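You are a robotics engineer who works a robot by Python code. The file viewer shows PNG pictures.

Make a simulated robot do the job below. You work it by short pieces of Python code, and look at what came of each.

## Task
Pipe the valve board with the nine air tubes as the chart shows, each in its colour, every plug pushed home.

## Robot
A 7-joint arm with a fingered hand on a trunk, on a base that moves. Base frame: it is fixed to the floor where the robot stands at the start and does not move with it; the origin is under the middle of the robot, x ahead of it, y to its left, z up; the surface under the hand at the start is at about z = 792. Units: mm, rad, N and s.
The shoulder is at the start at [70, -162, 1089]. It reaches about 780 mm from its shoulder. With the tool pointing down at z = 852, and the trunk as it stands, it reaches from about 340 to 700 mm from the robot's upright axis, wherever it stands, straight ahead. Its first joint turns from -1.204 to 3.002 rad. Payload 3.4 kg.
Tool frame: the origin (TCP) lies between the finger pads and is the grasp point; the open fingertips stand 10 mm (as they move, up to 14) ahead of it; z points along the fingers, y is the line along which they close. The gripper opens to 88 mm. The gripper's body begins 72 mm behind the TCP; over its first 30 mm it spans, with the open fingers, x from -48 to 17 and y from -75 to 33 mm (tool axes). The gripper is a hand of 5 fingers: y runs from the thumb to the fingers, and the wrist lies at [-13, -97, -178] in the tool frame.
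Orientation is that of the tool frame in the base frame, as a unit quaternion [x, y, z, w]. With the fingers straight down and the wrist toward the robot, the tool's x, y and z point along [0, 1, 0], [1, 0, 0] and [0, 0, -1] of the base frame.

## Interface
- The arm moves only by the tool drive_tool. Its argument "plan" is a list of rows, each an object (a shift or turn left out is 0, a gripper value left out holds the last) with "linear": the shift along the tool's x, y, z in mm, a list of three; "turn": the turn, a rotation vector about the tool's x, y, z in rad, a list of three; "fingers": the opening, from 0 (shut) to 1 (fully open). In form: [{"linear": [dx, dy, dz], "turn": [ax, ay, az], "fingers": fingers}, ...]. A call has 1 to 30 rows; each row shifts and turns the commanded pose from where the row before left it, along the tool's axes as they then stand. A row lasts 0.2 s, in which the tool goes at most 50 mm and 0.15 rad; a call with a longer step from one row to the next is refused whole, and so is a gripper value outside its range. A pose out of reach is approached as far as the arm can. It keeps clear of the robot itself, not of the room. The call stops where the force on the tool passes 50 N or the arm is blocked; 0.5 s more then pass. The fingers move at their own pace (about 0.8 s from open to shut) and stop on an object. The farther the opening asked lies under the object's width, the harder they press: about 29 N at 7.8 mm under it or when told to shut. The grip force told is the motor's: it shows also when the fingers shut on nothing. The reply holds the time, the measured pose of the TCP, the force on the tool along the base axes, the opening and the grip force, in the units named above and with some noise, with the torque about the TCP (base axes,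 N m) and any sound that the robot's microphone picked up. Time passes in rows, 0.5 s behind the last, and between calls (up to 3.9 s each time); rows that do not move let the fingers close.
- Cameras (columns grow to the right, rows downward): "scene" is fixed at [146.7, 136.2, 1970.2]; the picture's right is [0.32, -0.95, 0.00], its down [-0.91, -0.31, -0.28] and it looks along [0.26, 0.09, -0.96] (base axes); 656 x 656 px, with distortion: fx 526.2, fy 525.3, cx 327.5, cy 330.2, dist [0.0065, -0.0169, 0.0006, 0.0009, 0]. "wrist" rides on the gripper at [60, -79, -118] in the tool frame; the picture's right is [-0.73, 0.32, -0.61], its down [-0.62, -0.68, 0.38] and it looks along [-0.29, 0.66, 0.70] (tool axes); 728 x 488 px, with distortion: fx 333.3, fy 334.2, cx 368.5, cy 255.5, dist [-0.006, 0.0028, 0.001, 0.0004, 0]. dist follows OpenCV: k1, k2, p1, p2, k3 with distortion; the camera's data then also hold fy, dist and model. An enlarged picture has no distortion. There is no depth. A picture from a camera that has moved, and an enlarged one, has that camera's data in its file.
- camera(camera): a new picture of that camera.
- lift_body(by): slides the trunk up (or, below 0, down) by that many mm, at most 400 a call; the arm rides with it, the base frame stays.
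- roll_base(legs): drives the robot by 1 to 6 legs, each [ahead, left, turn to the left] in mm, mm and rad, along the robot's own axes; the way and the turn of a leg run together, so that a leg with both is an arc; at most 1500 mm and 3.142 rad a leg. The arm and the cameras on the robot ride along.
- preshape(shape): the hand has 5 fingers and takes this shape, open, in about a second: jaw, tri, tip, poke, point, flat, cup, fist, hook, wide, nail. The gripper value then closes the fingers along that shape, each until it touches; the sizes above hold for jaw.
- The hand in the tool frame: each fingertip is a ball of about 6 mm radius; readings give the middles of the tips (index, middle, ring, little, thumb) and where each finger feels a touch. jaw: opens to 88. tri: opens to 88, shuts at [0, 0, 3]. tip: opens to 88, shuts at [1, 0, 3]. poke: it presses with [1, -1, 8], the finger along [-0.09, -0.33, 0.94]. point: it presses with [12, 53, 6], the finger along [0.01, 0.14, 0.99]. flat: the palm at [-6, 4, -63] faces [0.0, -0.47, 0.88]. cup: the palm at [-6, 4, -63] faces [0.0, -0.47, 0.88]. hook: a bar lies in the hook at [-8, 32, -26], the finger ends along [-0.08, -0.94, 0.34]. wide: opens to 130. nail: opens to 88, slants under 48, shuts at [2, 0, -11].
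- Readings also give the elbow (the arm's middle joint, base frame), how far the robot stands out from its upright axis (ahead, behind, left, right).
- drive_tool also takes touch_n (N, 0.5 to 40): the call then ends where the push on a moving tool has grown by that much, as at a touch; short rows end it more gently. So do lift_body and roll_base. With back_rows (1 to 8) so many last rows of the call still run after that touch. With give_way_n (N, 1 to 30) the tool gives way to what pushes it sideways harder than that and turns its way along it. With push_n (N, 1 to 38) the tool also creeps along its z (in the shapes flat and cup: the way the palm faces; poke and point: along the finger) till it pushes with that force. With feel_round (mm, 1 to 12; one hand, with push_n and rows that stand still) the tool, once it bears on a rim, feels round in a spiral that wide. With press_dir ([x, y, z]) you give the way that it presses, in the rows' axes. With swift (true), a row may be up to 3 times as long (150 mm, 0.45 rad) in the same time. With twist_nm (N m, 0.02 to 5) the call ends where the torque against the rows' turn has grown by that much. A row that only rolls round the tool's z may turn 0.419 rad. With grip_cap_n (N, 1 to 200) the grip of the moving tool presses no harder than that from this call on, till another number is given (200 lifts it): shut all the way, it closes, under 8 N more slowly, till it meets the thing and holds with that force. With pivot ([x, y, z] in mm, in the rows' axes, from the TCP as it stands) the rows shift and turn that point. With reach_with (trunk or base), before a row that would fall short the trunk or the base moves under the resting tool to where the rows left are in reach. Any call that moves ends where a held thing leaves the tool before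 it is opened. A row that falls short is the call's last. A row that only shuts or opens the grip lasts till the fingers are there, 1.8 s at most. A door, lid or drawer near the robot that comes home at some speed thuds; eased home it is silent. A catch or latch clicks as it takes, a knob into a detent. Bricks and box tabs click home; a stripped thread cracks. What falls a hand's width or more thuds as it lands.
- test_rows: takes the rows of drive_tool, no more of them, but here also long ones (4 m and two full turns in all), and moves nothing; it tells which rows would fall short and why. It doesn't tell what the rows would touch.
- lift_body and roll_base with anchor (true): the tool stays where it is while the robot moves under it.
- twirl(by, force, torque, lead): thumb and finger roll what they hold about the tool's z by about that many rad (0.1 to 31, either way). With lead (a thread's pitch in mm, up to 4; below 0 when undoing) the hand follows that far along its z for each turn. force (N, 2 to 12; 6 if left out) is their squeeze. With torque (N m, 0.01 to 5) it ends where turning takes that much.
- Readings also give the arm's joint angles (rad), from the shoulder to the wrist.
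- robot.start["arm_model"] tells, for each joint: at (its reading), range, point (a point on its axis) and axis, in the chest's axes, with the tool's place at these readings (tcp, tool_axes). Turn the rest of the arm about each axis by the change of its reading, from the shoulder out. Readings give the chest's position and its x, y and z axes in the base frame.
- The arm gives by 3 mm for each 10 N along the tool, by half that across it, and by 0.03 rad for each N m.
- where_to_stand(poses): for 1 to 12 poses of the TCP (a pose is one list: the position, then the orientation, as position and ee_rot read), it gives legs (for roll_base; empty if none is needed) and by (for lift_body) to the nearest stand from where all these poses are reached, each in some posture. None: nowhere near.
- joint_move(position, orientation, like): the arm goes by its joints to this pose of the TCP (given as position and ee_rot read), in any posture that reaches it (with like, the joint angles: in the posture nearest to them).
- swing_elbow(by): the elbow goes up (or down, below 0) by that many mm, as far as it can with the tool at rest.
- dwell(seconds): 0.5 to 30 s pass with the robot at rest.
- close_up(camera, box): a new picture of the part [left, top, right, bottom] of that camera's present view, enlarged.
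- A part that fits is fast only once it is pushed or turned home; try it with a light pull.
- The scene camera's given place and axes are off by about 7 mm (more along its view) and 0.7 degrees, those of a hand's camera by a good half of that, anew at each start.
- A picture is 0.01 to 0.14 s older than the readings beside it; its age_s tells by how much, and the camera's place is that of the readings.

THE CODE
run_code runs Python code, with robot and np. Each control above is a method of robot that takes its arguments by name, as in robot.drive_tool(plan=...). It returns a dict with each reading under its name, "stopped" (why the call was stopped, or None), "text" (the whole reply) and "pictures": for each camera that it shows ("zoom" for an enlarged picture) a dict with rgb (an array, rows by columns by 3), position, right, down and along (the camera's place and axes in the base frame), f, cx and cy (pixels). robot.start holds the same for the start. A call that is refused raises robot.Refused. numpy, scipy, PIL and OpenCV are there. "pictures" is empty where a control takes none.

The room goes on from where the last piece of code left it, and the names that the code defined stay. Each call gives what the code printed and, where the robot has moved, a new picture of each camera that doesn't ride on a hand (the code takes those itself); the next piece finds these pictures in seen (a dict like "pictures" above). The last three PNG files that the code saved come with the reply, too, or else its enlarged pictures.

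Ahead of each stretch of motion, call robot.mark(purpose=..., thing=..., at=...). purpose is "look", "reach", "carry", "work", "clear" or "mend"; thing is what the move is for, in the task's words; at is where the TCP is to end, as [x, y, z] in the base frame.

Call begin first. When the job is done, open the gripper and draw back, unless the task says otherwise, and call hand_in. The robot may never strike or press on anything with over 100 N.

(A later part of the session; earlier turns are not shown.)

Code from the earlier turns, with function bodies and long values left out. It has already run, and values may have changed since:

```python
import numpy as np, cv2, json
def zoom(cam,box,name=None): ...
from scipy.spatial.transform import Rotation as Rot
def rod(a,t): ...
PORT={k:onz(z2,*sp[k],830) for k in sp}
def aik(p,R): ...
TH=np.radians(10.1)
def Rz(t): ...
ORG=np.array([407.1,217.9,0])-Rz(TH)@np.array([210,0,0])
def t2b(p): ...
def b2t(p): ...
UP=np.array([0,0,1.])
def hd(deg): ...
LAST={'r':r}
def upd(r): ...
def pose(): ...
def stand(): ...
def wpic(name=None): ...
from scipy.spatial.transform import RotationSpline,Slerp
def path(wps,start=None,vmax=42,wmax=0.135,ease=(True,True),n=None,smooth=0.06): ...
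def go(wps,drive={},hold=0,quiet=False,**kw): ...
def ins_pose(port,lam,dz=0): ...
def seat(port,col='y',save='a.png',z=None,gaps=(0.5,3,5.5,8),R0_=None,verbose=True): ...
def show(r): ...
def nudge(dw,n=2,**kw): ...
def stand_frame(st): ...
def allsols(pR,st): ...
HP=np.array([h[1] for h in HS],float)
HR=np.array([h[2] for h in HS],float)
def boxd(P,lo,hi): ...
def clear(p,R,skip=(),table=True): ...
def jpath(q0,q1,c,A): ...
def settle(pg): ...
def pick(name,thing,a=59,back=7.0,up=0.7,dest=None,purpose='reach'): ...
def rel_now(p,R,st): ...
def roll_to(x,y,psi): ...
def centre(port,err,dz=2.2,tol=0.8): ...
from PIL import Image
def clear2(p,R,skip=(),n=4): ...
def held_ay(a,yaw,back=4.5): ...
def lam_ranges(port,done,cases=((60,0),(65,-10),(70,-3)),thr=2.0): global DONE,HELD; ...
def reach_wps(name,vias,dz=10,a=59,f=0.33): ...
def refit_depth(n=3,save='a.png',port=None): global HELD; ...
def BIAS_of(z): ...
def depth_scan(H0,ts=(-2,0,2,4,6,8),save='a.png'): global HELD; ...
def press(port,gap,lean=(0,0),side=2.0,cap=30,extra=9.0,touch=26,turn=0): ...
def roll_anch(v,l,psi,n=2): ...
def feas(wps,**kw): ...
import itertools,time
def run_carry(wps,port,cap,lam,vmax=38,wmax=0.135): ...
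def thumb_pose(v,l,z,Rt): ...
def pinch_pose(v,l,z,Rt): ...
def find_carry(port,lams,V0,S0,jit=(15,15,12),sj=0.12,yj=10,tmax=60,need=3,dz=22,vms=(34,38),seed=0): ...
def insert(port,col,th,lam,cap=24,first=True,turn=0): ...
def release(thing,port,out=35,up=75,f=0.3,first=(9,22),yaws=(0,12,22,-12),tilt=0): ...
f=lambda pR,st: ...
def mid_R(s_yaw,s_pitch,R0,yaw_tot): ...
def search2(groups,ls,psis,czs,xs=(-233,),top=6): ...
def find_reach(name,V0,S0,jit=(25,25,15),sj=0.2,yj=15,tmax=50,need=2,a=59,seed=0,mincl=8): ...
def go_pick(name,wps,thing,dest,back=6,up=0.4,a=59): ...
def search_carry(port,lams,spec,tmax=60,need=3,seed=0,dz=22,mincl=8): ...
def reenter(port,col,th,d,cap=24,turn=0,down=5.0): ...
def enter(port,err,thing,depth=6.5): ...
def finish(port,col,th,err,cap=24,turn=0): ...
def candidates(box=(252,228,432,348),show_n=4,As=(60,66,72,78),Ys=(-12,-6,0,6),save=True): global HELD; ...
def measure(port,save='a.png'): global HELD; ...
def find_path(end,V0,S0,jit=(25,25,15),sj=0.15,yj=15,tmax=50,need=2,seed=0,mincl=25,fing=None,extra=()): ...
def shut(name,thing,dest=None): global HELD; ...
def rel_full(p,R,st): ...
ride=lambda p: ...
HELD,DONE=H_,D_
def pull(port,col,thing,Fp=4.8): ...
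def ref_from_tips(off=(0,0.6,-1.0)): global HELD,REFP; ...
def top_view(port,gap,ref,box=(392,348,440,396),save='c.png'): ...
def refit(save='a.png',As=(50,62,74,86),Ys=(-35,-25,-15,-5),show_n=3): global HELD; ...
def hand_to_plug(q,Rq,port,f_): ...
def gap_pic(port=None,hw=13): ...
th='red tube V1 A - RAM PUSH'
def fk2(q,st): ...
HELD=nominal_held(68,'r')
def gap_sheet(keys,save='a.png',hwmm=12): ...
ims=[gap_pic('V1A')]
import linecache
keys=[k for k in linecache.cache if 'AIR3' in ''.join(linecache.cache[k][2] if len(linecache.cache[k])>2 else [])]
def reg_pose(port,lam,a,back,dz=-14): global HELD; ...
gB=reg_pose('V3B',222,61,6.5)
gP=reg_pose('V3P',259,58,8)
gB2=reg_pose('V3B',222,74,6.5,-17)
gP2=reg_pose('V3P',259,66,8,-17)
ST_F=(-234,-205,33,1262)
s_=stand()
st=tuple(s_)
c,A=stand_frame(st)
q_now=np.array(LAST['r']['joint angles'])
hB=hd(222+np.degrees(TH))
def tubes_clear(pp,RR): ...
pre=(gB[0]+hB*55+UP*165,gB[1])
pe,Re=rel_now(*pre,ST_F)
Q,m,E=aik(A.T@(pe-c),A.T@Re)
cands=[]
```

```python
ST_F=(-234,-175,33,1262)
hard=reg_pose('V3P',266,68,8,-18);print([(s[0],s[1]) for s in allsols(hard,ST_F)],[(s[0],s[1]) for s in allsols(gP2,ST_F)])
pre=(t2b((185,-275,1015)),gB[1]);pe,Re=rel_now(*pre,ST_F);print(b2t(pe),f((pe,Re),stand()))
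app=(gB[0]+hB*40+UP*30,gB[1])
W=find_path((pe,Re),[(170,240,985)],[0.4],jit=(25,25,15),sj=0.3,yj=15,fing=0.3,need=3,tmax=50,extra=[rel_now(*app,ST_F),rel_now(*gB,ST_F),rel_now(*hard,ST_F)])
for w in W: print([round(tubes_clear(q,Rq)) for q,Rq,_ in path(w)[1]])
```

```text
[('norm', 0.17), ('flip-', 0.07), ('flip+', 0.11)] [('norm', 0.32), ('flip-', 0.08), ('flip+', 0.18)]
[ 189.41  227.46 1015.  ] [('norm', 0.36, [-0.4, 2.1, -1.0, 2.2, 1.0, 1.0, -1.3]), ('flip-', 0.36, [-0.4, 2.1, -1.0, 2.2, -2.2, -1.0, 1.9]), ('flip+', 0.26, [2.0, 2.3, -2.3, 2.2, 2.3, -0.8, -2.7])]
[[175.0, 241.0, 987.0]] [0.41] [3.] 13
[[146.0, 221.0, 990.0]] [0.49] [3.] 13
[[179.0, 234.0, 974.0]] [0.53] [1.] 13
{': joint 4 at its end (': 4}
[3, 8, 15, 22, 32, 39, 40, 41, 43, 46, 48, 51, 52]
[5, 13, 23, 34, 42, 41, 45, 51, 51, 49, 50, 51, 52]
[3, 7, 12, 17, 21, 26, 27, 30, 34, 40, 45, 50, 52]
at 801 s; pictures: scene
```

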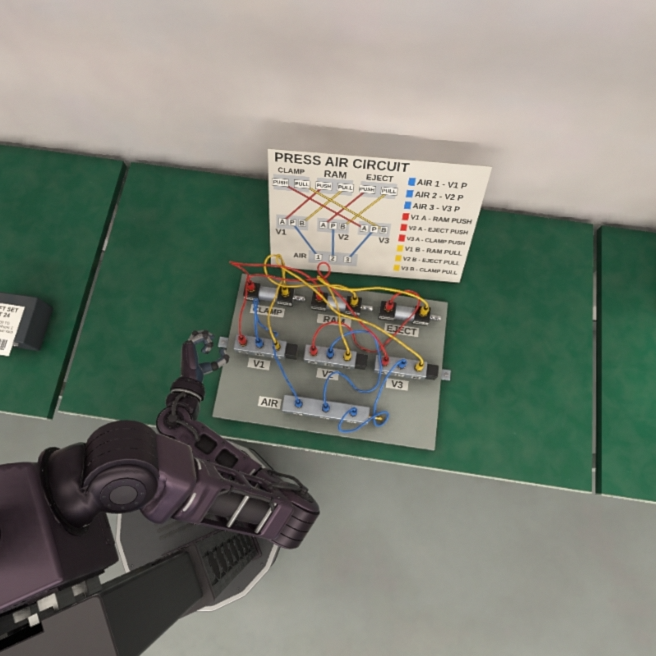

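```python
for a_ in (35,45):
    for lam_ in (255,265):
        g_=reg_pose('V3P',lam_,a_,8);print(a_,lam_,[(s[0],s[1]) for s in allsols(g_,ST_F)])
disc=reg_pose('V3P',262,38,8)
rng=np.random.default_rng(5);U=rng.uniform;out=[];bad={};t0=time.time();pc,Rc=pose();sl=Slerp([0,1],Rot.from_matrix([Rc,Re]))
while time.time()-t0<80 and len(out)<4:
    vs=[];info=[]
    for v0,s0_,amp in(((172,235,975),0.25,0.7),((178,235,1010),0.62,1.0)):
        v=np.array(v0)+U(-1,1,3)*[22,25,12];pit=amp*U(-30,25);rol=amp*U(-25,25);s1=s0_+U(-.1,.1)
        Rv=sl(s1).as_matrix()@rod(np.array([0,1.,0]),np.radians(pit))@Rz(np.radians(rol));vs.append((t2b(v),Rv,0.3));info.append((v.round().tolist(),round(s1,2),round(pit),round(rol)))
    w=vs+[(pe,Re,0.3)]
    if min(tubes_clear(q,Rq) for q,Rq,_ in path(w)[1][2:])<5: continue
    ok,n,t=feas(w)
    if not ok: kk='up'+t[t.find(':',20):][:22];bad[kk]=bad.get(kk,0)+1;continue
    ok,n2,t=feas(w+[rel_now(*gB,ST_F),rel_now(*disc,ST_F)],vmax=45,wmax=0.145)
    if not ok: kk='dn'+t[t.find(':',20):][:22];bad[kk]=bad.get(kk,0)+1;continue
    out.append(w);print(info,n,n2)
print(bad,[feas(w+[rel_now(*gB,ST_F),rel_now(*disc,ST_F)],vmax=45,wmax=0.145)[2][:110] for w in W])
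```

```text
35 255 [('norm', 0.58), ('flip+', 0.37)]
35 265 [('norm', 0.44), ('flip+', 0.23)]
45 255 [('norm', 0.59), ('flip+', 0.24)]
45 265 [('norm', 0.43), ('flip+', 0.12)]
[([186.0, 218.0, 973.0], 0.32, -18, 13), ([162.0, 236.0, 1004.0], 0.54, -3, 3)] 15 21
[([175.0, 250.0, 969.0], 0.25, -9, 14), ([198.0, 217.0, 1017.0], 0.7, -4, -1)] 14 21
[([191.0, 253.0, 983.0], 0.23, -5, 10), ([176.0, 215.0, 999.0], 0.71, 7, -15)] 15 21
[([174.0, 248.0, 966.0], 0.22, -3, 13), ([191.0, 233.0, 1021.0], 0.54, -8, 16)] 14 21
{'up: joint 4 at its end (': 26, 'dn: joint 3, 5 at its en': 3, 'up: joint 1, 4, 6 at its': 2, 'up: joint 4, 6 at its en': 1, 'up: joint 1, 4 at its en': 1} ['every row is in reach', 'would fall short: row 18, 19, 20 (row 18: joint 3, 5 at its end (1 is at the shoulder); short by 3.0 mm and 0.', 'would fall short: row 17, 18, 19 (row 17: joint 3, 5 at its end (1 is at the shoulder); short by 2.0 mm and 0.']
at 801 s; pictures: scene
```

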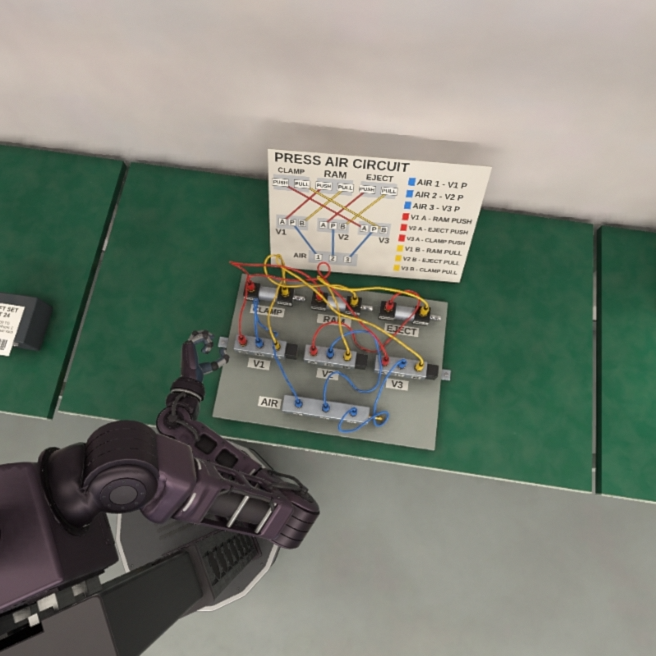

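```python
th='yellow tube V3 B - CLAMP PULL'
robot.mark(purpose='mend',thing=th,at=gB[0].tolist())
r=go(out[1],quiet=True);show(r);print(r['joint angles'],'elbow',b2t(r['elbow']))
if not r['stopped']: r=roll_to(-236,-175,33)
print(stand(),b2t(pose()[0]))
Image.fromarray(wpic()['rgb']).save('b.png')
w=[(gB[0]+hB*42+UP*45,gB[1],0.3),(gB[0]+hB*14+UP*7,gB[1],0.3),(gB[0],gB[1],0.3)]
print(feas(w,vmax=25)[:2],feas(w+[disc],vmax=25)[:2],[round(clear(q,Rq,('V3B',))[0]) for q,Rq,_ in path(w,vmax=25)[1]],[hand_to_plug(q,Rq,'V3B',0.3) for q,Rq,_ in path(w,vmax=25)[1]][-4:])
z=zoom('scene',[360,310,480,430]);Image.fromarray(z['rgb']).save('c.png')
```

```text
[348.7, 437.9, 1013.7] [-0.3, 0.5, 0.0] 0.1 25.5 None [1.2, 18.3, -10.4] [0.8, -19.4, -11.0] {}
[-0.67, 2.175, -0.881, 2.154, -2.016, -1.178, 1.744] elbow [ 158.38   69.43 1373.2 ]
[429.3, -51.6, 1014.8] [-1.1, 0.0, -0.9] 0.0 25.5 None [1.2, 18.3, -10.4] [0.8, -19.4, -11.0] {}
stand [-233.89 -171.72   33.51 1262.5 ]
[-233.89 -171.72   33.51 1262.5 ] [ 184.59 -269.22 1014.8 ]
(True, 10) (False, 16) [162, 144, 122, 100, 79, 60, 40, 26, 15, 10] [(25.3, 'ttip'), (8.6, 'ttip'), (2.4, 'ttip'), (-1.5, 'mDIP')]
at 808 s; pictures: scene, b.png, c.png
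```

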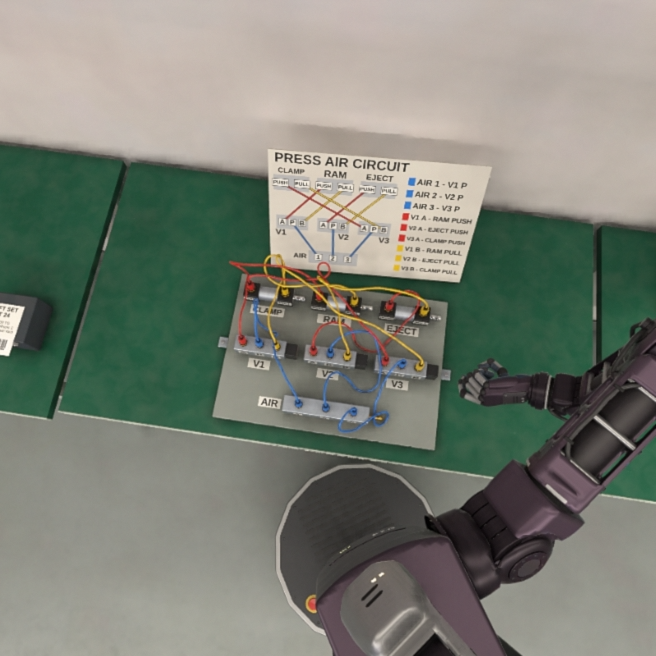

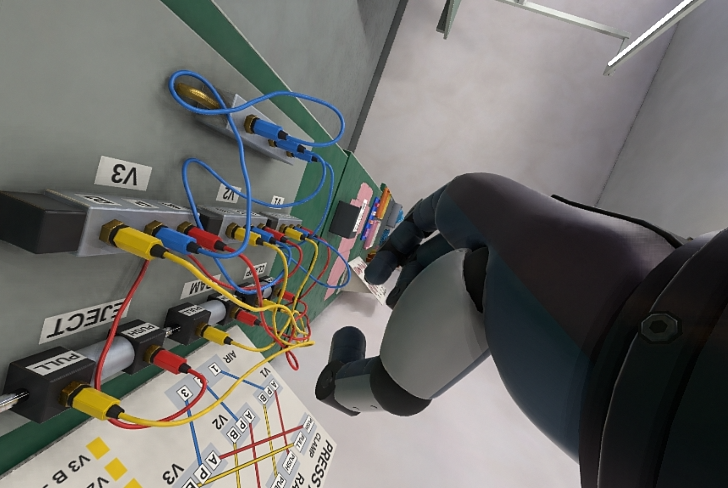

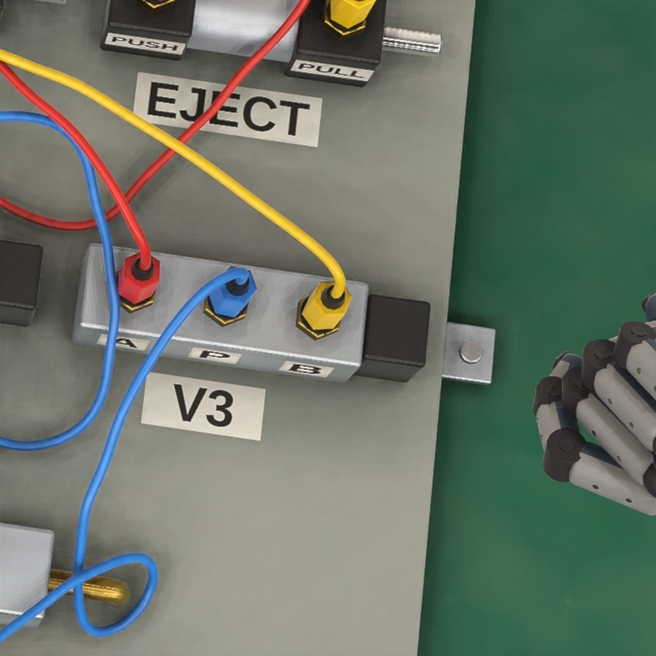

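```python
up=lambda g_,d:(g_[0]+UP*d,g_[1])
print([feas(w+x,vmax=25)[2][:90] for x in ([up(gB,22),gB2],[up(gP,10),gP],[up(gP,10),gP,up(gP,22),gP2],[up(gP,10),hard])])
s_=stand();st=tuple(s_);c,A=stand_frame(st);q_now=np.array(LAST['r']['joint angles'])
for tgt in [(gB[0]+hB*60+UP*85,gB[1]),(t2b((185,-265,965)),gB[1])]:
    Q,m,E=aik(A.T@(tgt[0]-c),A.T@tgt[1]);cands=[]
    for q,mm in zip(Q,m):
        if mm<0.3 or q[5]<0:continue
        ps=[fk2(q_now+(q-q_now)*u,st) for u in np.linspace(0,1,13)];P=np.array([x[0] for x in ps]);L=np.linalg.norm(np.diff(P,axis=0),axis=1).sum()
        cands.append((round(L),round(mm,2),min(round(tubes_clear(x[0],x[1])) for x in ps),min(clear(x[0],x[1])[0] for x in ps),q.round(2),b2t(ps[-1][2]).round(),b2t(P[6]).round()))
    cands.sort(key=lambda t:t[0]);print(b2t(tgt[0]))
    for x in cands[:5]:print(x)
```

```text
['every row is in reach', 'every row is in reach', 'every row is in reach', 'every row is in reach']
[ 178.36 -232.96  938.93]
(194, np.float64(0.34), -2, 26.0, array([-0.81,  0.69,  0.5 ,  2.06, -1.15,  0.89,  0.49]), array([ -96., -524., 1088.]), array([ 214., -208.,  905.]))
(196, np.float64(0.38), -4, 29.3, array([-0.77,  0.63,  0.53,  2.06, -1.2 ,  0.96,  0.53]), array([-105., -513., 1073.]), array([ 216., -202.,  908.]))
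(200, np.float64(0.37), -6, 31.7, array([-0.73,  0.58,  0.56,  2.06, -1.26,  1.04,  0.56]), array([-111., -501., 1059.]), array([ 219., -197.,  912.]))
(499, np.float64(0.45), 43, 76.4, array([-0.41,  1.71, -0.8 ,  2.06,  0.91,  0.68, -1.3 ]), array([ 106., -510., 1275.]), array([ 192., -413.,  880.]))
(508, np.float64(0.45), 43, 72.9, array([-0.68,  1.76, -0.59,  2.06,  1.  ,  0.75, -1.37]), array([ 120., -498., 1282.]), array([ 180., -407.,  873.]))
[ 185. -265.  965.]
(222, np.float64(0.34), -8, 35.5, array([-0.82,  0.64,  0.69,  2.05, -1.13,  1.08,  0.53]), array([-109., -520., 1084.]), array([ 228., -202.,  916.]))
(508, np.float64(0.46), 61, 100.1, array([ 0.18,  1.79, -1.36,  2.05,  0.72,  0.73, -1.11]), array([  81., -525., 1303.]), array([ 204., -448.,  908.]))
(511, np.float64(0.46), 61, 96.4, array([-0.1 ,  1.81, -1.14,  2.05,  0.82,  0.79, -1.19]), array([  96., -513., 1310.]), array([ 194., -443.,  899.]))
(511, np.float64(0.46), 61, 103.4, array([ 0.51,  1.78, -1.62,  2.05,  0.61,  0.68, -1.01]), array([  67., -535., 1295.]), array([ 212., -456.,  918.]))
(516, np.float64(0.46), 61, 107.4, array([ 0.82,  1.8 , -1.88,  2.05,  0.49,  0.64, -0.9 ]), array([  52., -544., 1286.]), array([ 220., -463.,  928.]))
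at 808 s; pictures: scene
```

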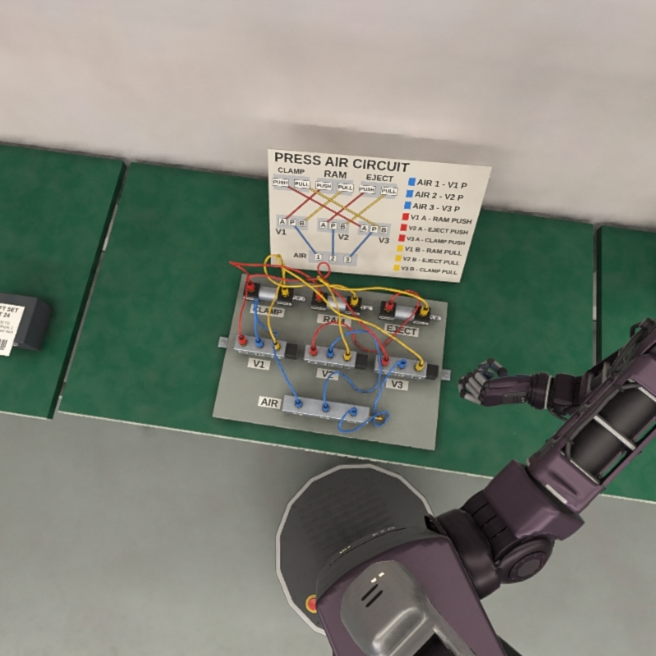

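```python
gB=reg_pose('V3B',222,65,6.5)
w=[(gB[0]+hB*42+UP*45,gB[1],0.33),(gB[0]+hB*14+UP*5,gB[1],0.33),(gB[0],gB[1],0.3)]
print(feas(w,vmax=22)[:2],[hand_to_plug(q,Rq,'V3B',f_) for q,Rq,f_ in path(w,vmax=22)[1]][-4:])
r=go(w,vmax=22,quiet=True,hold=1);show(r);print(pose()[0]-gB[0],r['joint angles'])
g,c,R=seat('V3B','y',save='b.png',gaps=(0,2))
p,Rt=pose();print('pinch on axis',Rt.T@(c-6.5*R[:,2]-p),'hex',(np.degrees(np.arctan2(R[1,0],R[0,0])-TH))%60)
w_=gap_sheet(['V3B','V3P','V3A','V2B','V2P','V2A','EJECT_PULL','EJECT_PUSH','V1B'])
```

```text
(True, 11) [(21.7, 'ttip'), (8.3, 'ttip'), (2.8, 'ttip'), (-0.5, 'mDIP')]
[452.8, 29.4, 854.7] [0.0, 0.6, 1.1] 0.0 26.0 None [1.2, 18.3, -10.4] [0.8, -19.4, -11.0] {}
[-1.   -1.13 -0.06] [-0.145, 1.241, -0.791, 1.67, -2.848, -0.555, 2.306]
gap -1.5 lean of top (deg) [0.05 2.61] shift [-0.51 -0.29] (68, 0.07, 0.14) [(49, -1.5), (49, -1.5), (49, -1.5), (49, -1.6)]
pinch on axis [  3.13  -1.36 -10.02] hex 58.238535569731546
cam [ 176.8  -341.55  853.11]
EJECT_PULL out of view
at 811 s; pictures: scene, b.png, a.png
```

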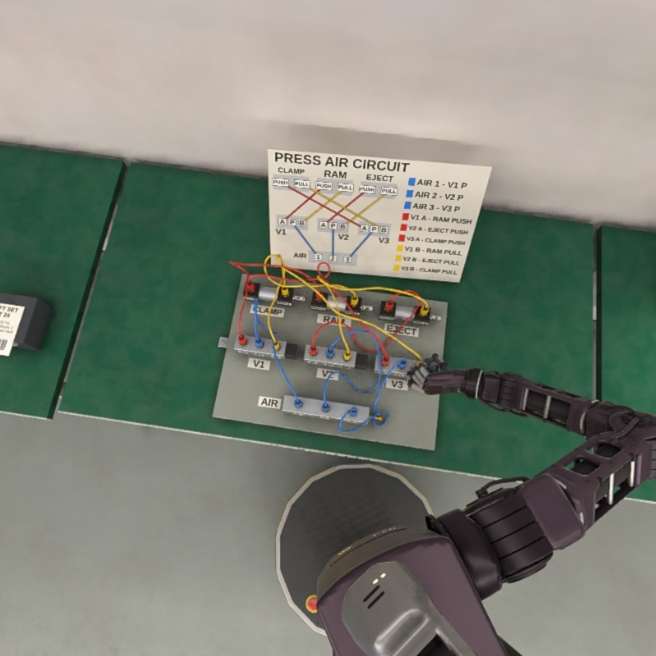

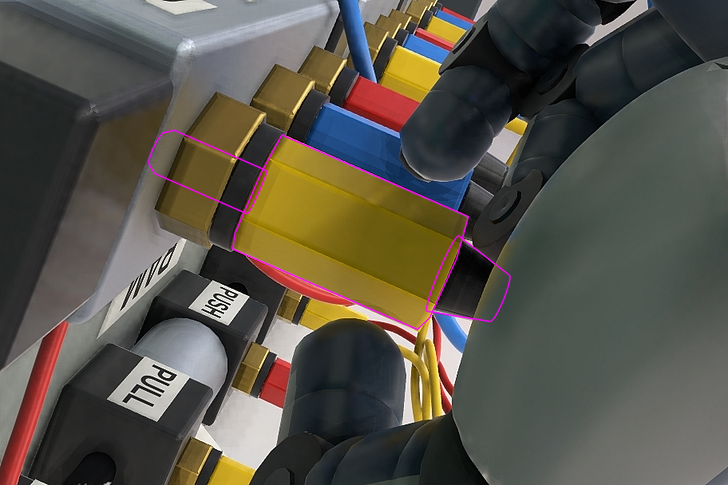

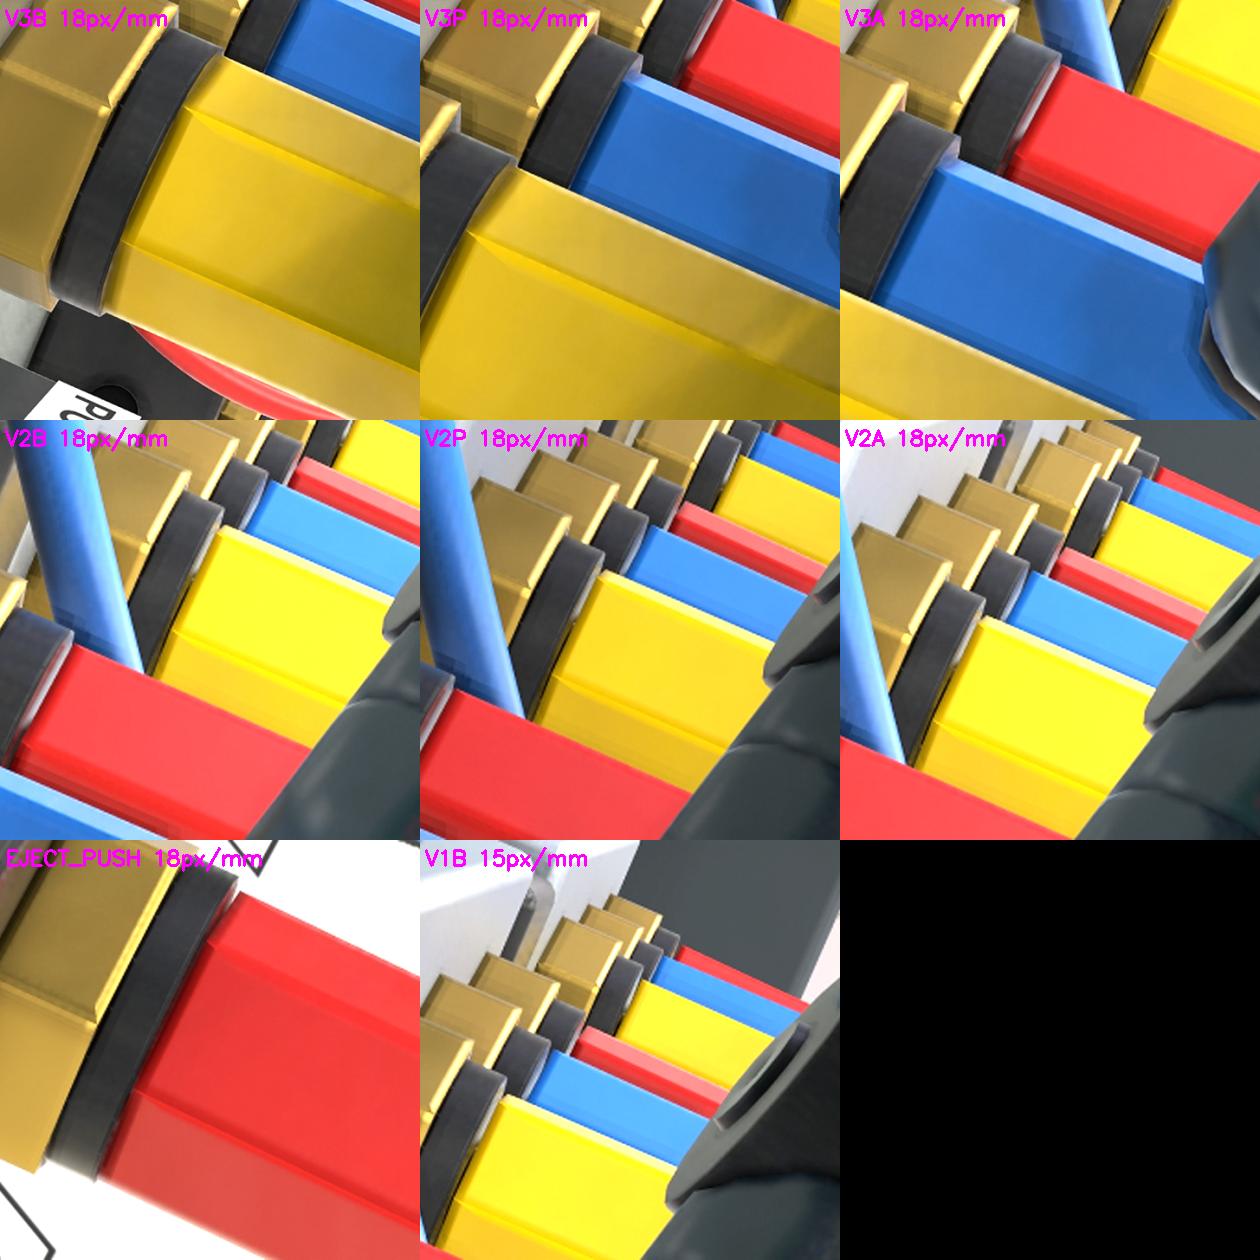

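```python
p0,R0p=pose()
r=upd(robot.drive_tool(plan=[{'linear':(R0p.T@np.array([0.9,1.4,0])).tolist()},{'fingers':0.0},{'linear':[0,0,0]},{'linear':[0,0,0]}],grip_cap_n=15));LAST['f']=0;show(r)
g,c,R=seat('V3B','y',save='b.png',gaps=(0,2))
p,Rt=pose();HELD=(Rt.T@(c-p),Rt.T@R,'y');ref_from_tips()
print(feas([(p+UP*19,Rt)],vmax=4)[:2])
```

```text
[455.2, 29.9, 853.6] [-1.0, 2.1, 0.7] 15.1 7.5 None [3.0, 7.8, -9.9] [1.7, -12.3, -11.6] {'mean force': [-0.83, 1.53, 0.34], 'touch': [[3.5, 4.6, -9.7], None, None, None, [2.5, -8.0, -11.6]]}
gap -1.0 lean of top (deg) [ 0.55 -1.23] shift [ 0.33 -0.22] (54, 0.03, 0.09) [(46, -1.0), (45, -1.1), (44, -1.1), (42, -1.4)]
depth shift 0.6 back 6.3 [  2.54  -0.95 -12.17] miss [ 0.19  0.7  -0.42]
(True, 7)
at 812 s; pictures: scene, b.png
```

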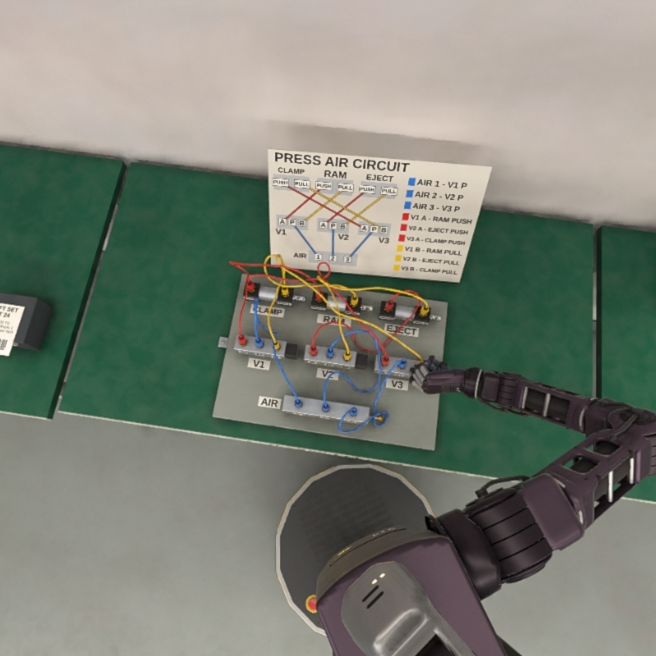

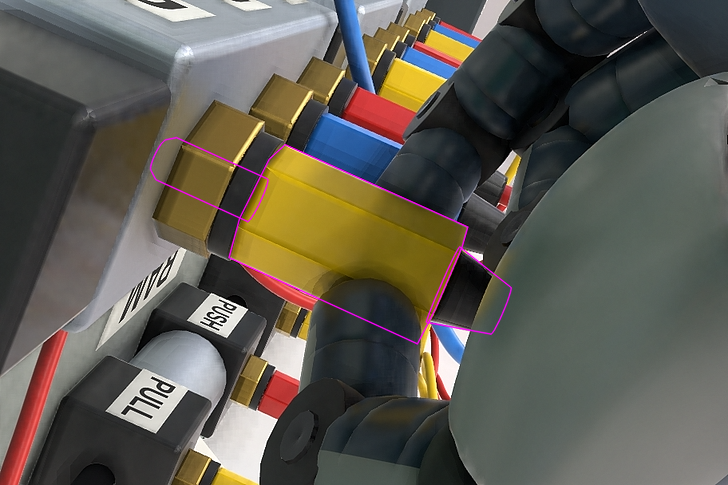

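```python
p0,R0p=pose();robot.mark(purpose='mend',thing=th,at=(p0+UP*17.5).tolist())
D_=[np.array(d) for d in ([-0.4,0.7,2.0],[-0.2,0.3,3.5],[0,0,4],[0,0,4],[0,0,2.8],[0,0,1.2])]
r=upd(robot.drive_tool(plan=[{'linear':(R0p.T@d).tolist()} for d in D_]));show(r)
refit(As=(62,68,74),Ys=(-14,-7,0))
SKEW=[];err=measure('V3B')
top_view(PORT['V3B']-[0.4,0,0],14+err[2],'V3P')
```

```text
[454.3, 32.4, 870.8] [0.0, 1.0, 0.4] 15.4 6.9 None [3.0, 7.8, -9.9] [1.9, -13.1, -11.9] {'touch': [[3.2, 4.8, -9.3], None, None, None, [2.4, -9.0, -10.6]], 'heard': 'pop'}
82 a 67.5 yaw -0.8 (97, 0.04, -0.02) [  8.11  -1.62 -10.63] axis [-0.02 -0.04 -1.  ]
81 a 67.5 yaw -0.8 (95, 0.04, -0.02) [  8.12  -1.63 -10.62] axis [-0.02 -0.04 -1.  ]
81 a 67.5 yaw -0.8 (95, 0.03, -0.02) [  8.11  -1.61 -10.6 ] axis [-0.02 -0.04 -1.  ]
finger skew -3.0
depth shift 0.6 back 5.7 [  2.66  -1.23 -12.39] miss [ 0.21  0.82 -0.49]
a 67.3 yaw -0.7 (fingers -3.0) 81 (95, 0.04, -0.04) spread 0.2 axis [-0.02 -0.04 -1.  ] ring [0.67 0.04 0.29] 6.7 tip error [ 0.01 -0.76  2.92]
at 814 s; pictures: scene, a.png, c.png
```

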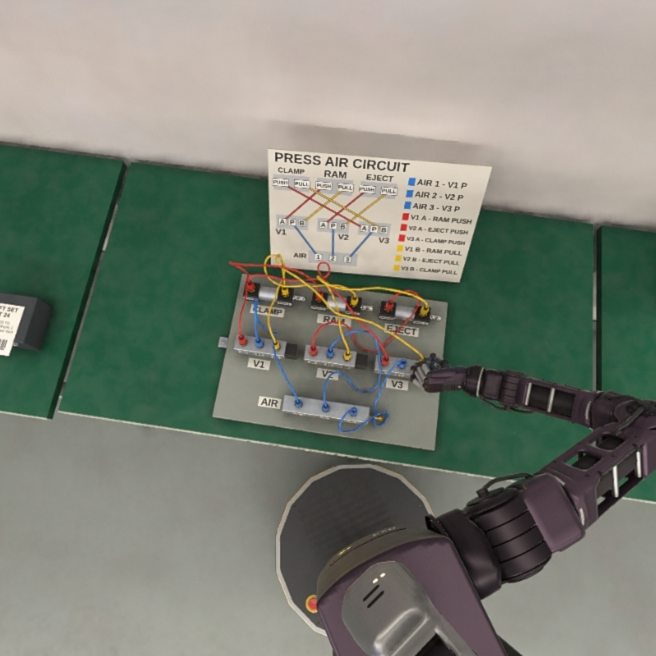

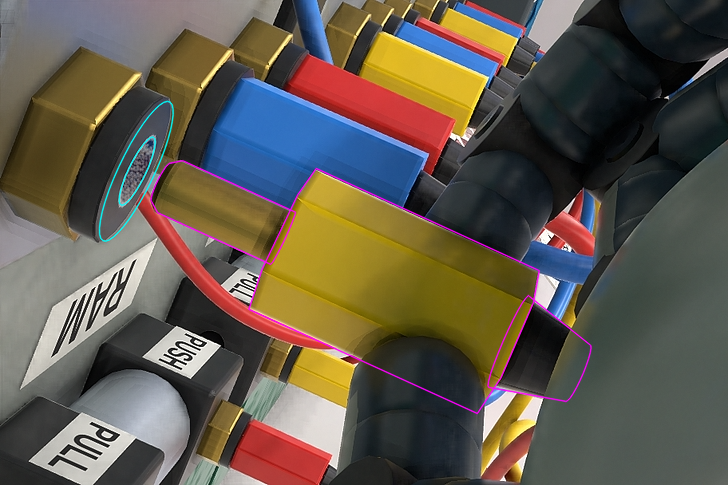

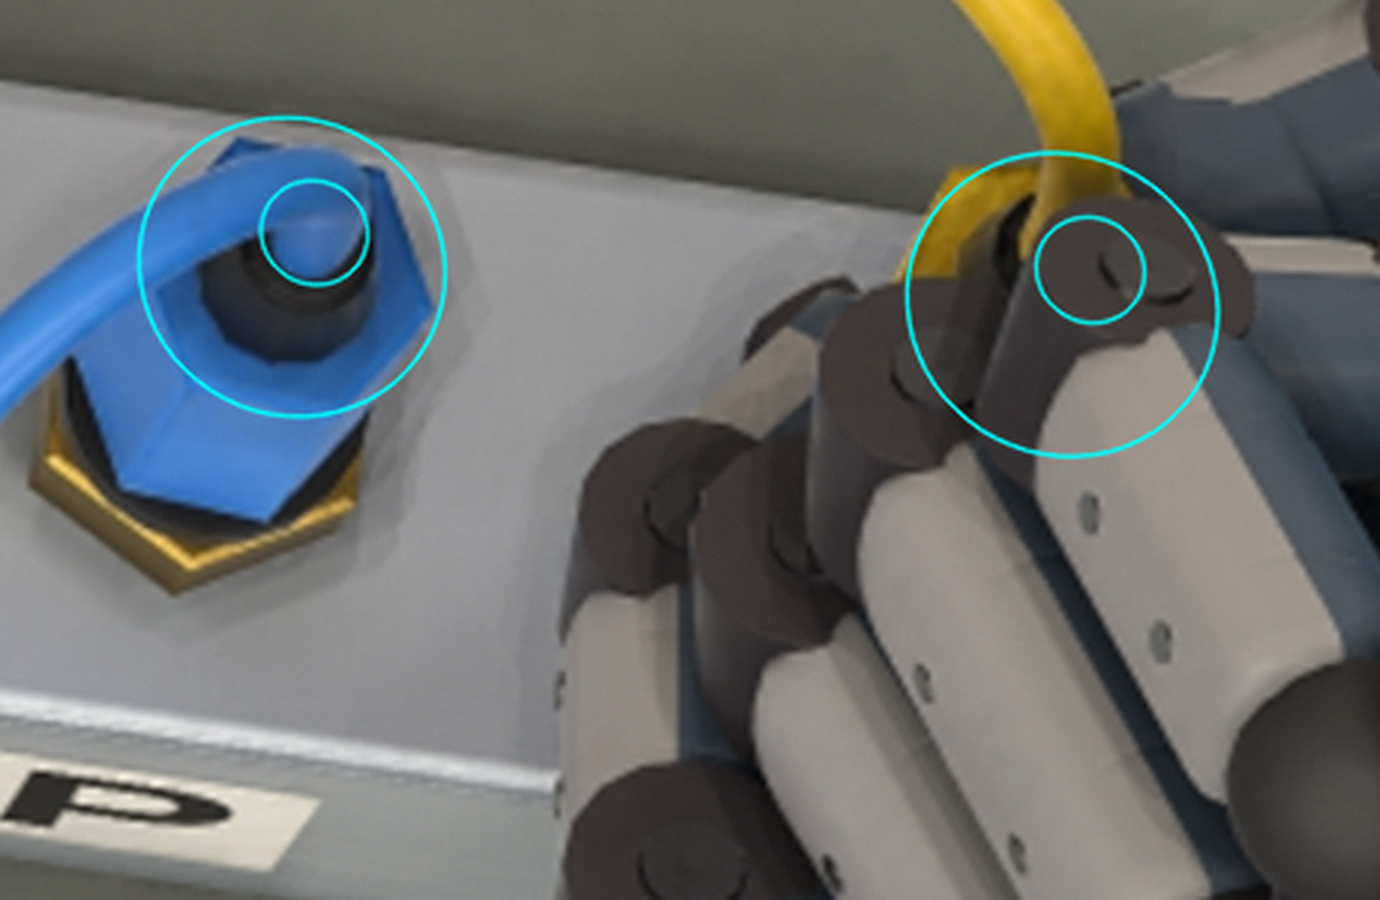

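```python
dep=enter('V3B',err,th)
g,c,R=seat('V3B','y',save='b.png',gaps=(5,7,9,12,14))
if dep>2.8 and 4.5<g<11.8 and np.degrees(np.linalg.norm(R[:2,2]))<8.5:
    r=press('V3B',max(g,9.5),0.85*np.degrees(-R[:2,2]),side=1.2,cap=21,extra=9)
    g,c,R=seat('V3B','y',save='c.png',gaps=(0,2))
else: print('NOT IN')
Image.fromarray(gap_pic('V3B')).resize((840,970),Image.LANCZOS).save('a.png')
```

```text
[455.1, 32.2, 862.5] [-0.3, 0.2, 4.2] 14.9 7.0 None [3.0, 7.8, -9.9] [1.0, -11.6, -12.4] {'touch': [[2.7, 4.5, -9.5], None, None, None, [2.8, -8.8, -10.4]]}
depth about 5.4 drift [ 0.8 -0.2]
gap 7.9 lean of top (deg) [0.77 2.19] shift [-0.23 -0.06] (71, 0.03, -0.02) [(65, 7.9), (65, 7.9), (65, 7.9), (65, 7.9)]
[453.5, 31.6, 850.7] [0.7, 0.4, 18.5] 21.2 7.7 None [3.0, 7.6, -10.9] [-1.0, -12.0, -14.3] {'touch': [[3.3, 5.7, -10.4], None, None, None, [0.1, -9.3, -12.0]], 'heard': 'snap'}
gap -1.5 lean of top (deg) [-0.31 -0.17] shift [ 0.03 -0.16] (56, 0.04, 0.05) [(44, -1.5), (43, -1.5), (38, -1.5), (37, -1.5)]
at 817 s; pictures: scene, b.png, c.png, a.png
```

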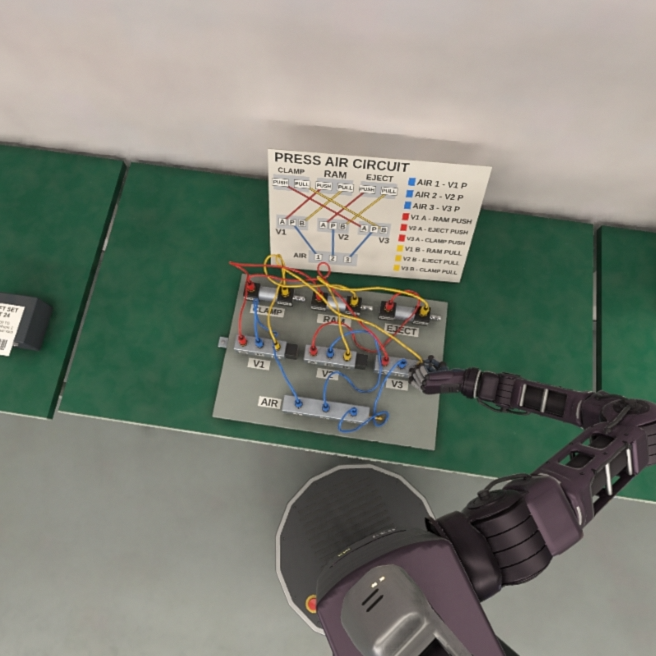

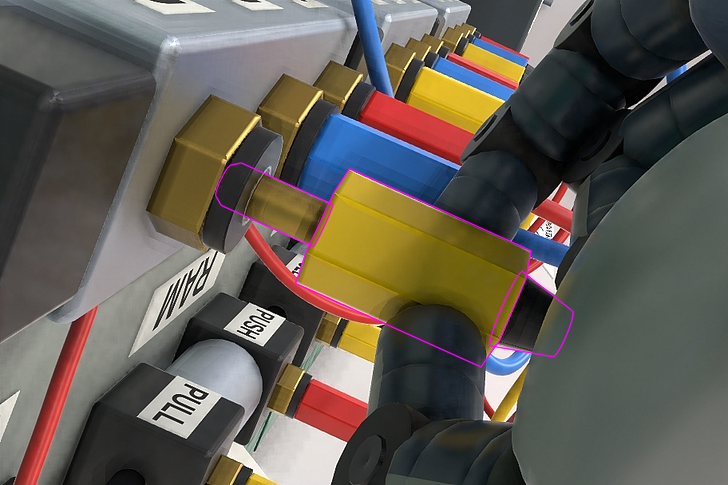

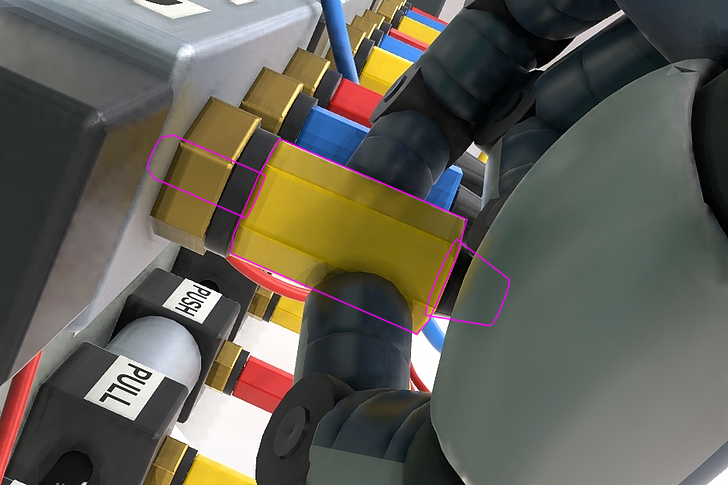

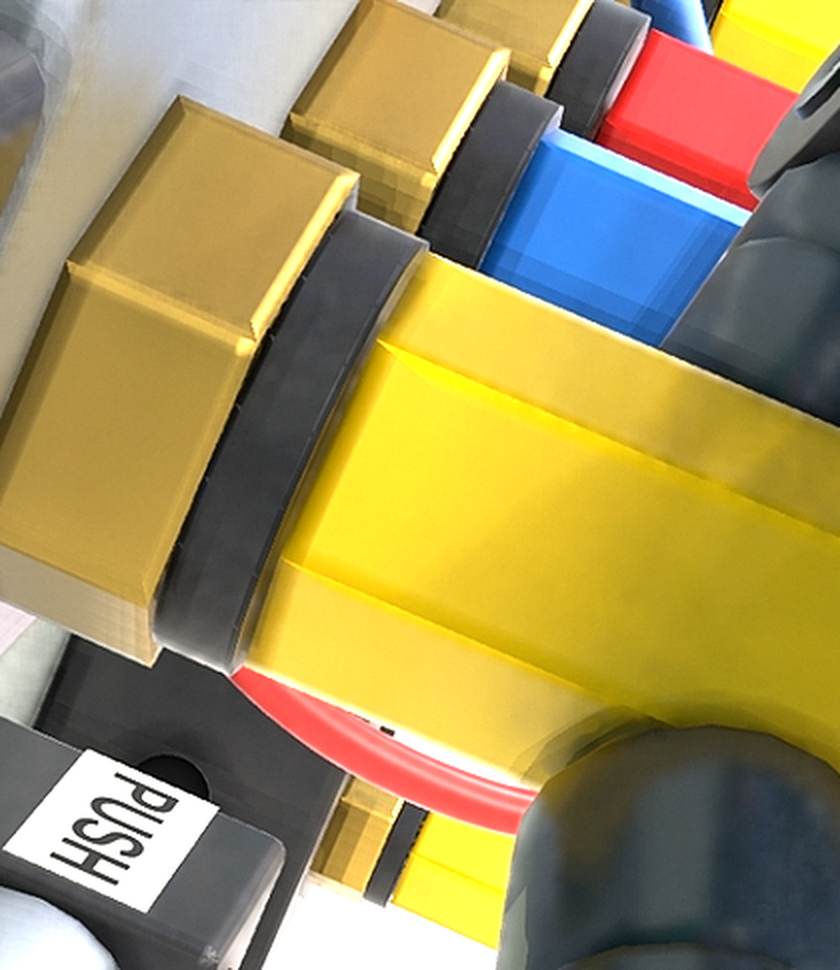

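```python
def step_pull(port,thing,Fp=5.0,cap=16,save='a.png',nmax=6):
    global r
    r=LAST['r'];F=np.array(r['force']);robot.mark(purpose='work',thing=thing,at=(pose()[0]+[0,0,4]).tolist());ims=[]
    if F[2]>3: r=nudge([0.15*F[0],0.15*F[1],F[2]*0.45],4,grip_cap_n=cap);ims.append(gap_pic(port)[:,60:320])
    for i in range(nmax):
        if r['force'][2]<-Fp+0.5:break
        r=nudge([0.2*r['force'][0],0.2*r['force'][1],min(1.5,(r['force'][2]+Fp+0.6)*0.38)],2);ims.append(gap_pic(port)[:,60:320])
    Image.fromarray(np.hstack(ims[-5:])).save(save)
step_pull('V3B',th,nmax=4)
```

```text
[454.3, 31.7, 853.1] [-1.5, 1.6, 1.6] 16.3 7.4 None [3.0, 7.6, -10.9] [0.9, -12.7, -11.6] {'touch': [[2.5, 4.6, -10.6], None, None, None, [1.3, -8.9, -11.2]]}
[454.3, 31.6, 853.3] [-1.4, 1.9, 0.4] 16.4 7.4 None [3.0, 7.6, -10.9] [0.9, -12.7, -11.6] {'touch': [[3.0, 5.3, -11.1], None, None, None, [0.7, -8.9, -11.7]]}
[453.5, 30.1, 854.3] [-1.5, 1.2, -3.5] 15.8 7.4 None [3.0, 7.6, -10.9] [1.8, -12.6, -11.8] {'touch': [[3.2, 4.5, -11.4], None, None, None, [2.3, -9.5, -11.8]]}
[453.6, 30.0, 854.7] [-0.7, 0.9, -6.7] 16.4 7.5 None [3.0, 7.6, -10.9] [0.9, -12.6, -11.8] {'touch': [[2.7, 5.1, -11.1], None, None, None, [1.9, -8.8, -11.8]]}
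at 820 s; pictures: scene, a.png
```

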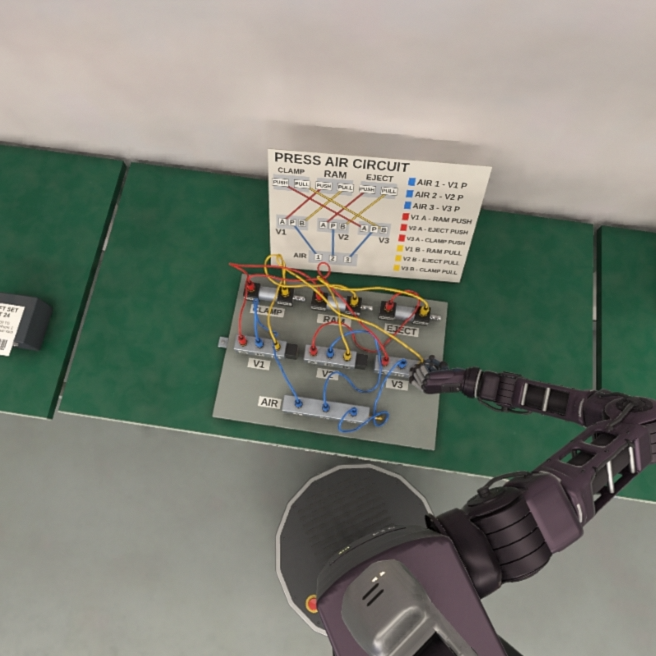

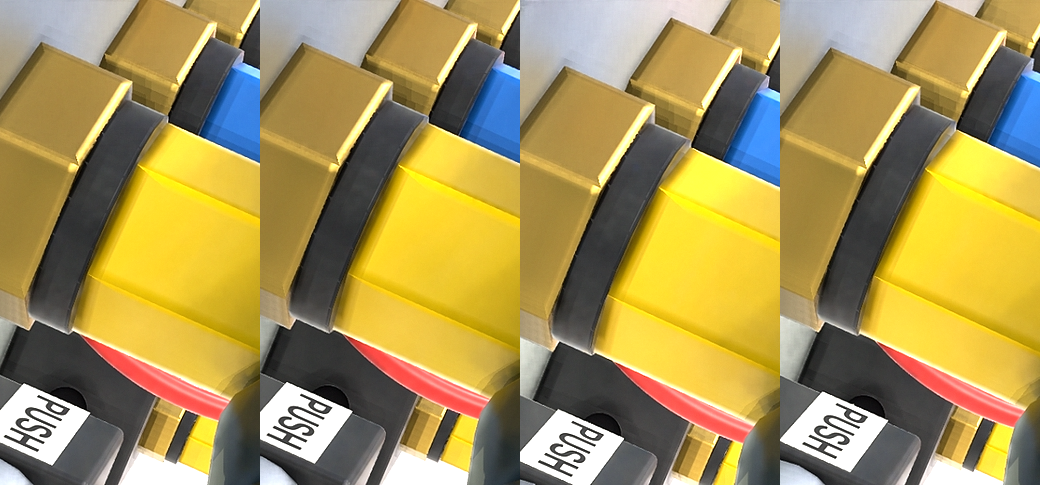

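```python
r=upd(robot.dwell(seconds=1.0));show(r)
ims=[gap_pic('V3B')]
r=nudge([0,0,-2.0],2);ims.append(gap_pic('V3B'))
Image.fromarray(np.hstack(ims)).resize((1260,727),Image.LANCZOS).save('a.png')
```

```text
[453.6, 30.1, 854.7] [-1.9, 0.9, -7.8] 15.8 7.4 None [3.0, 7.6, -10.9] [0.9, -12.6, -11.8] {'mean force': [-1.83, 1.18, -7.69], 'touch': [[2.7, 4.7, -10.4], None, None, None, [1.6, -9.1, -12.0]]}
[453.5, 30.6, 854.0] [-0.9, 0.4, -3.3] 15.9 7.4 None [3.0, 7.6, -10.9] [0.0, -12.7, -12.5] {'touch': [[3.0, 5.2, -10.5], None, None, None, [0.7, -9.1, -12.5]]}
at 822 s; pictures: scene, a.png
```

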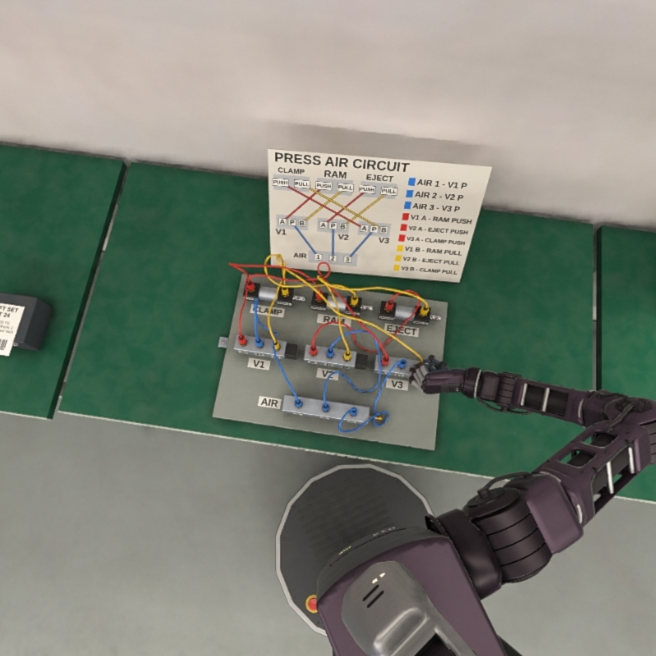

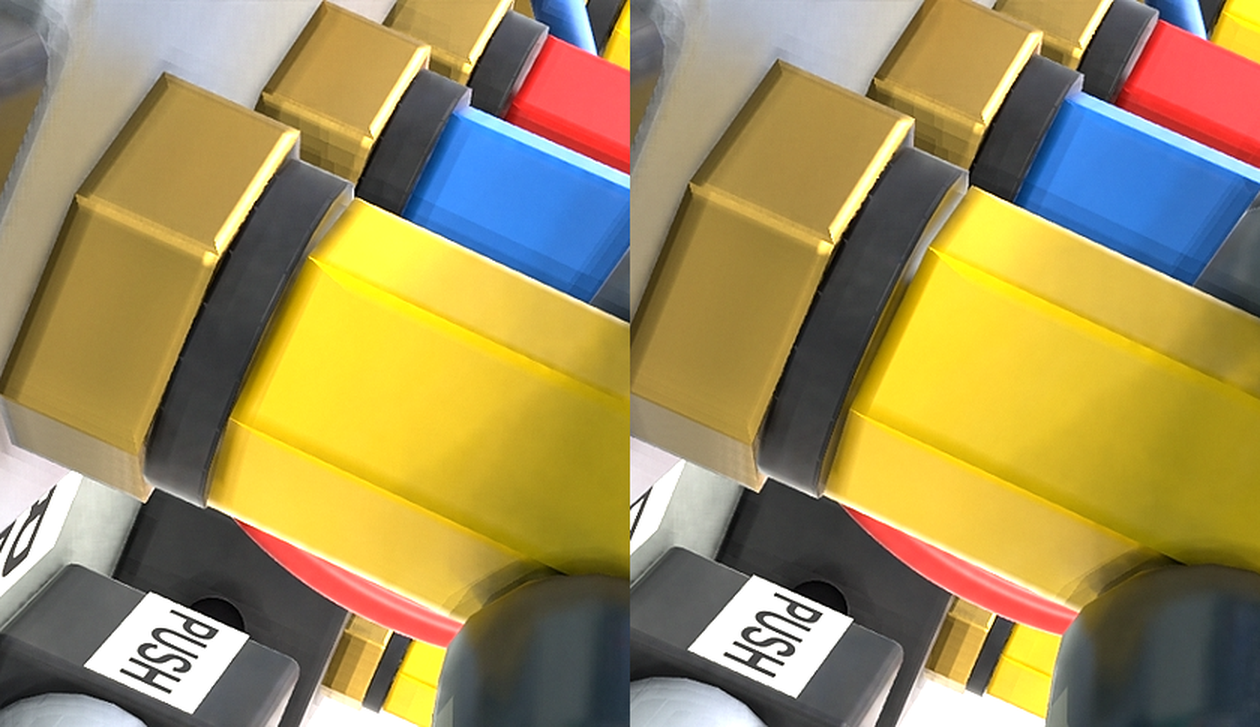

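```python
r=nudge([-0.9,0.6,1.0],2);r=upd(robot.dwell(seconds=0.8));show(r)
ims=[gap_pic('V3B')]
Image.fromarray(np.hstack(ims)).resize((630,727),Image.LANCZOS).save('a.png')
```

```text
[452.4, 31.8, 853.1] [-0.5, 0.7, -5.8] 16.1 7.4 None [3.0, 7.6, -10.9] [0.0, -12.7, -12.5] {'touch': [[2.9, 4.8, -11.1], None, None, None, [1.5, -9.7, -11.8]]}
[452.5, 31.9, 853.2] [0.0, 0.6, -6.5] 16.2 7.4 None [3.0, 7.6, -10.9] [0.0, -12.7, -12.5] {'mean force': [-0.94, 0.1, -5.91], 'touch': [[3.0, 5.3, -10.7], None, None, None, [1.5, -8.5, -12.0]]}
at 823 s; pictures: scene, a.png
```

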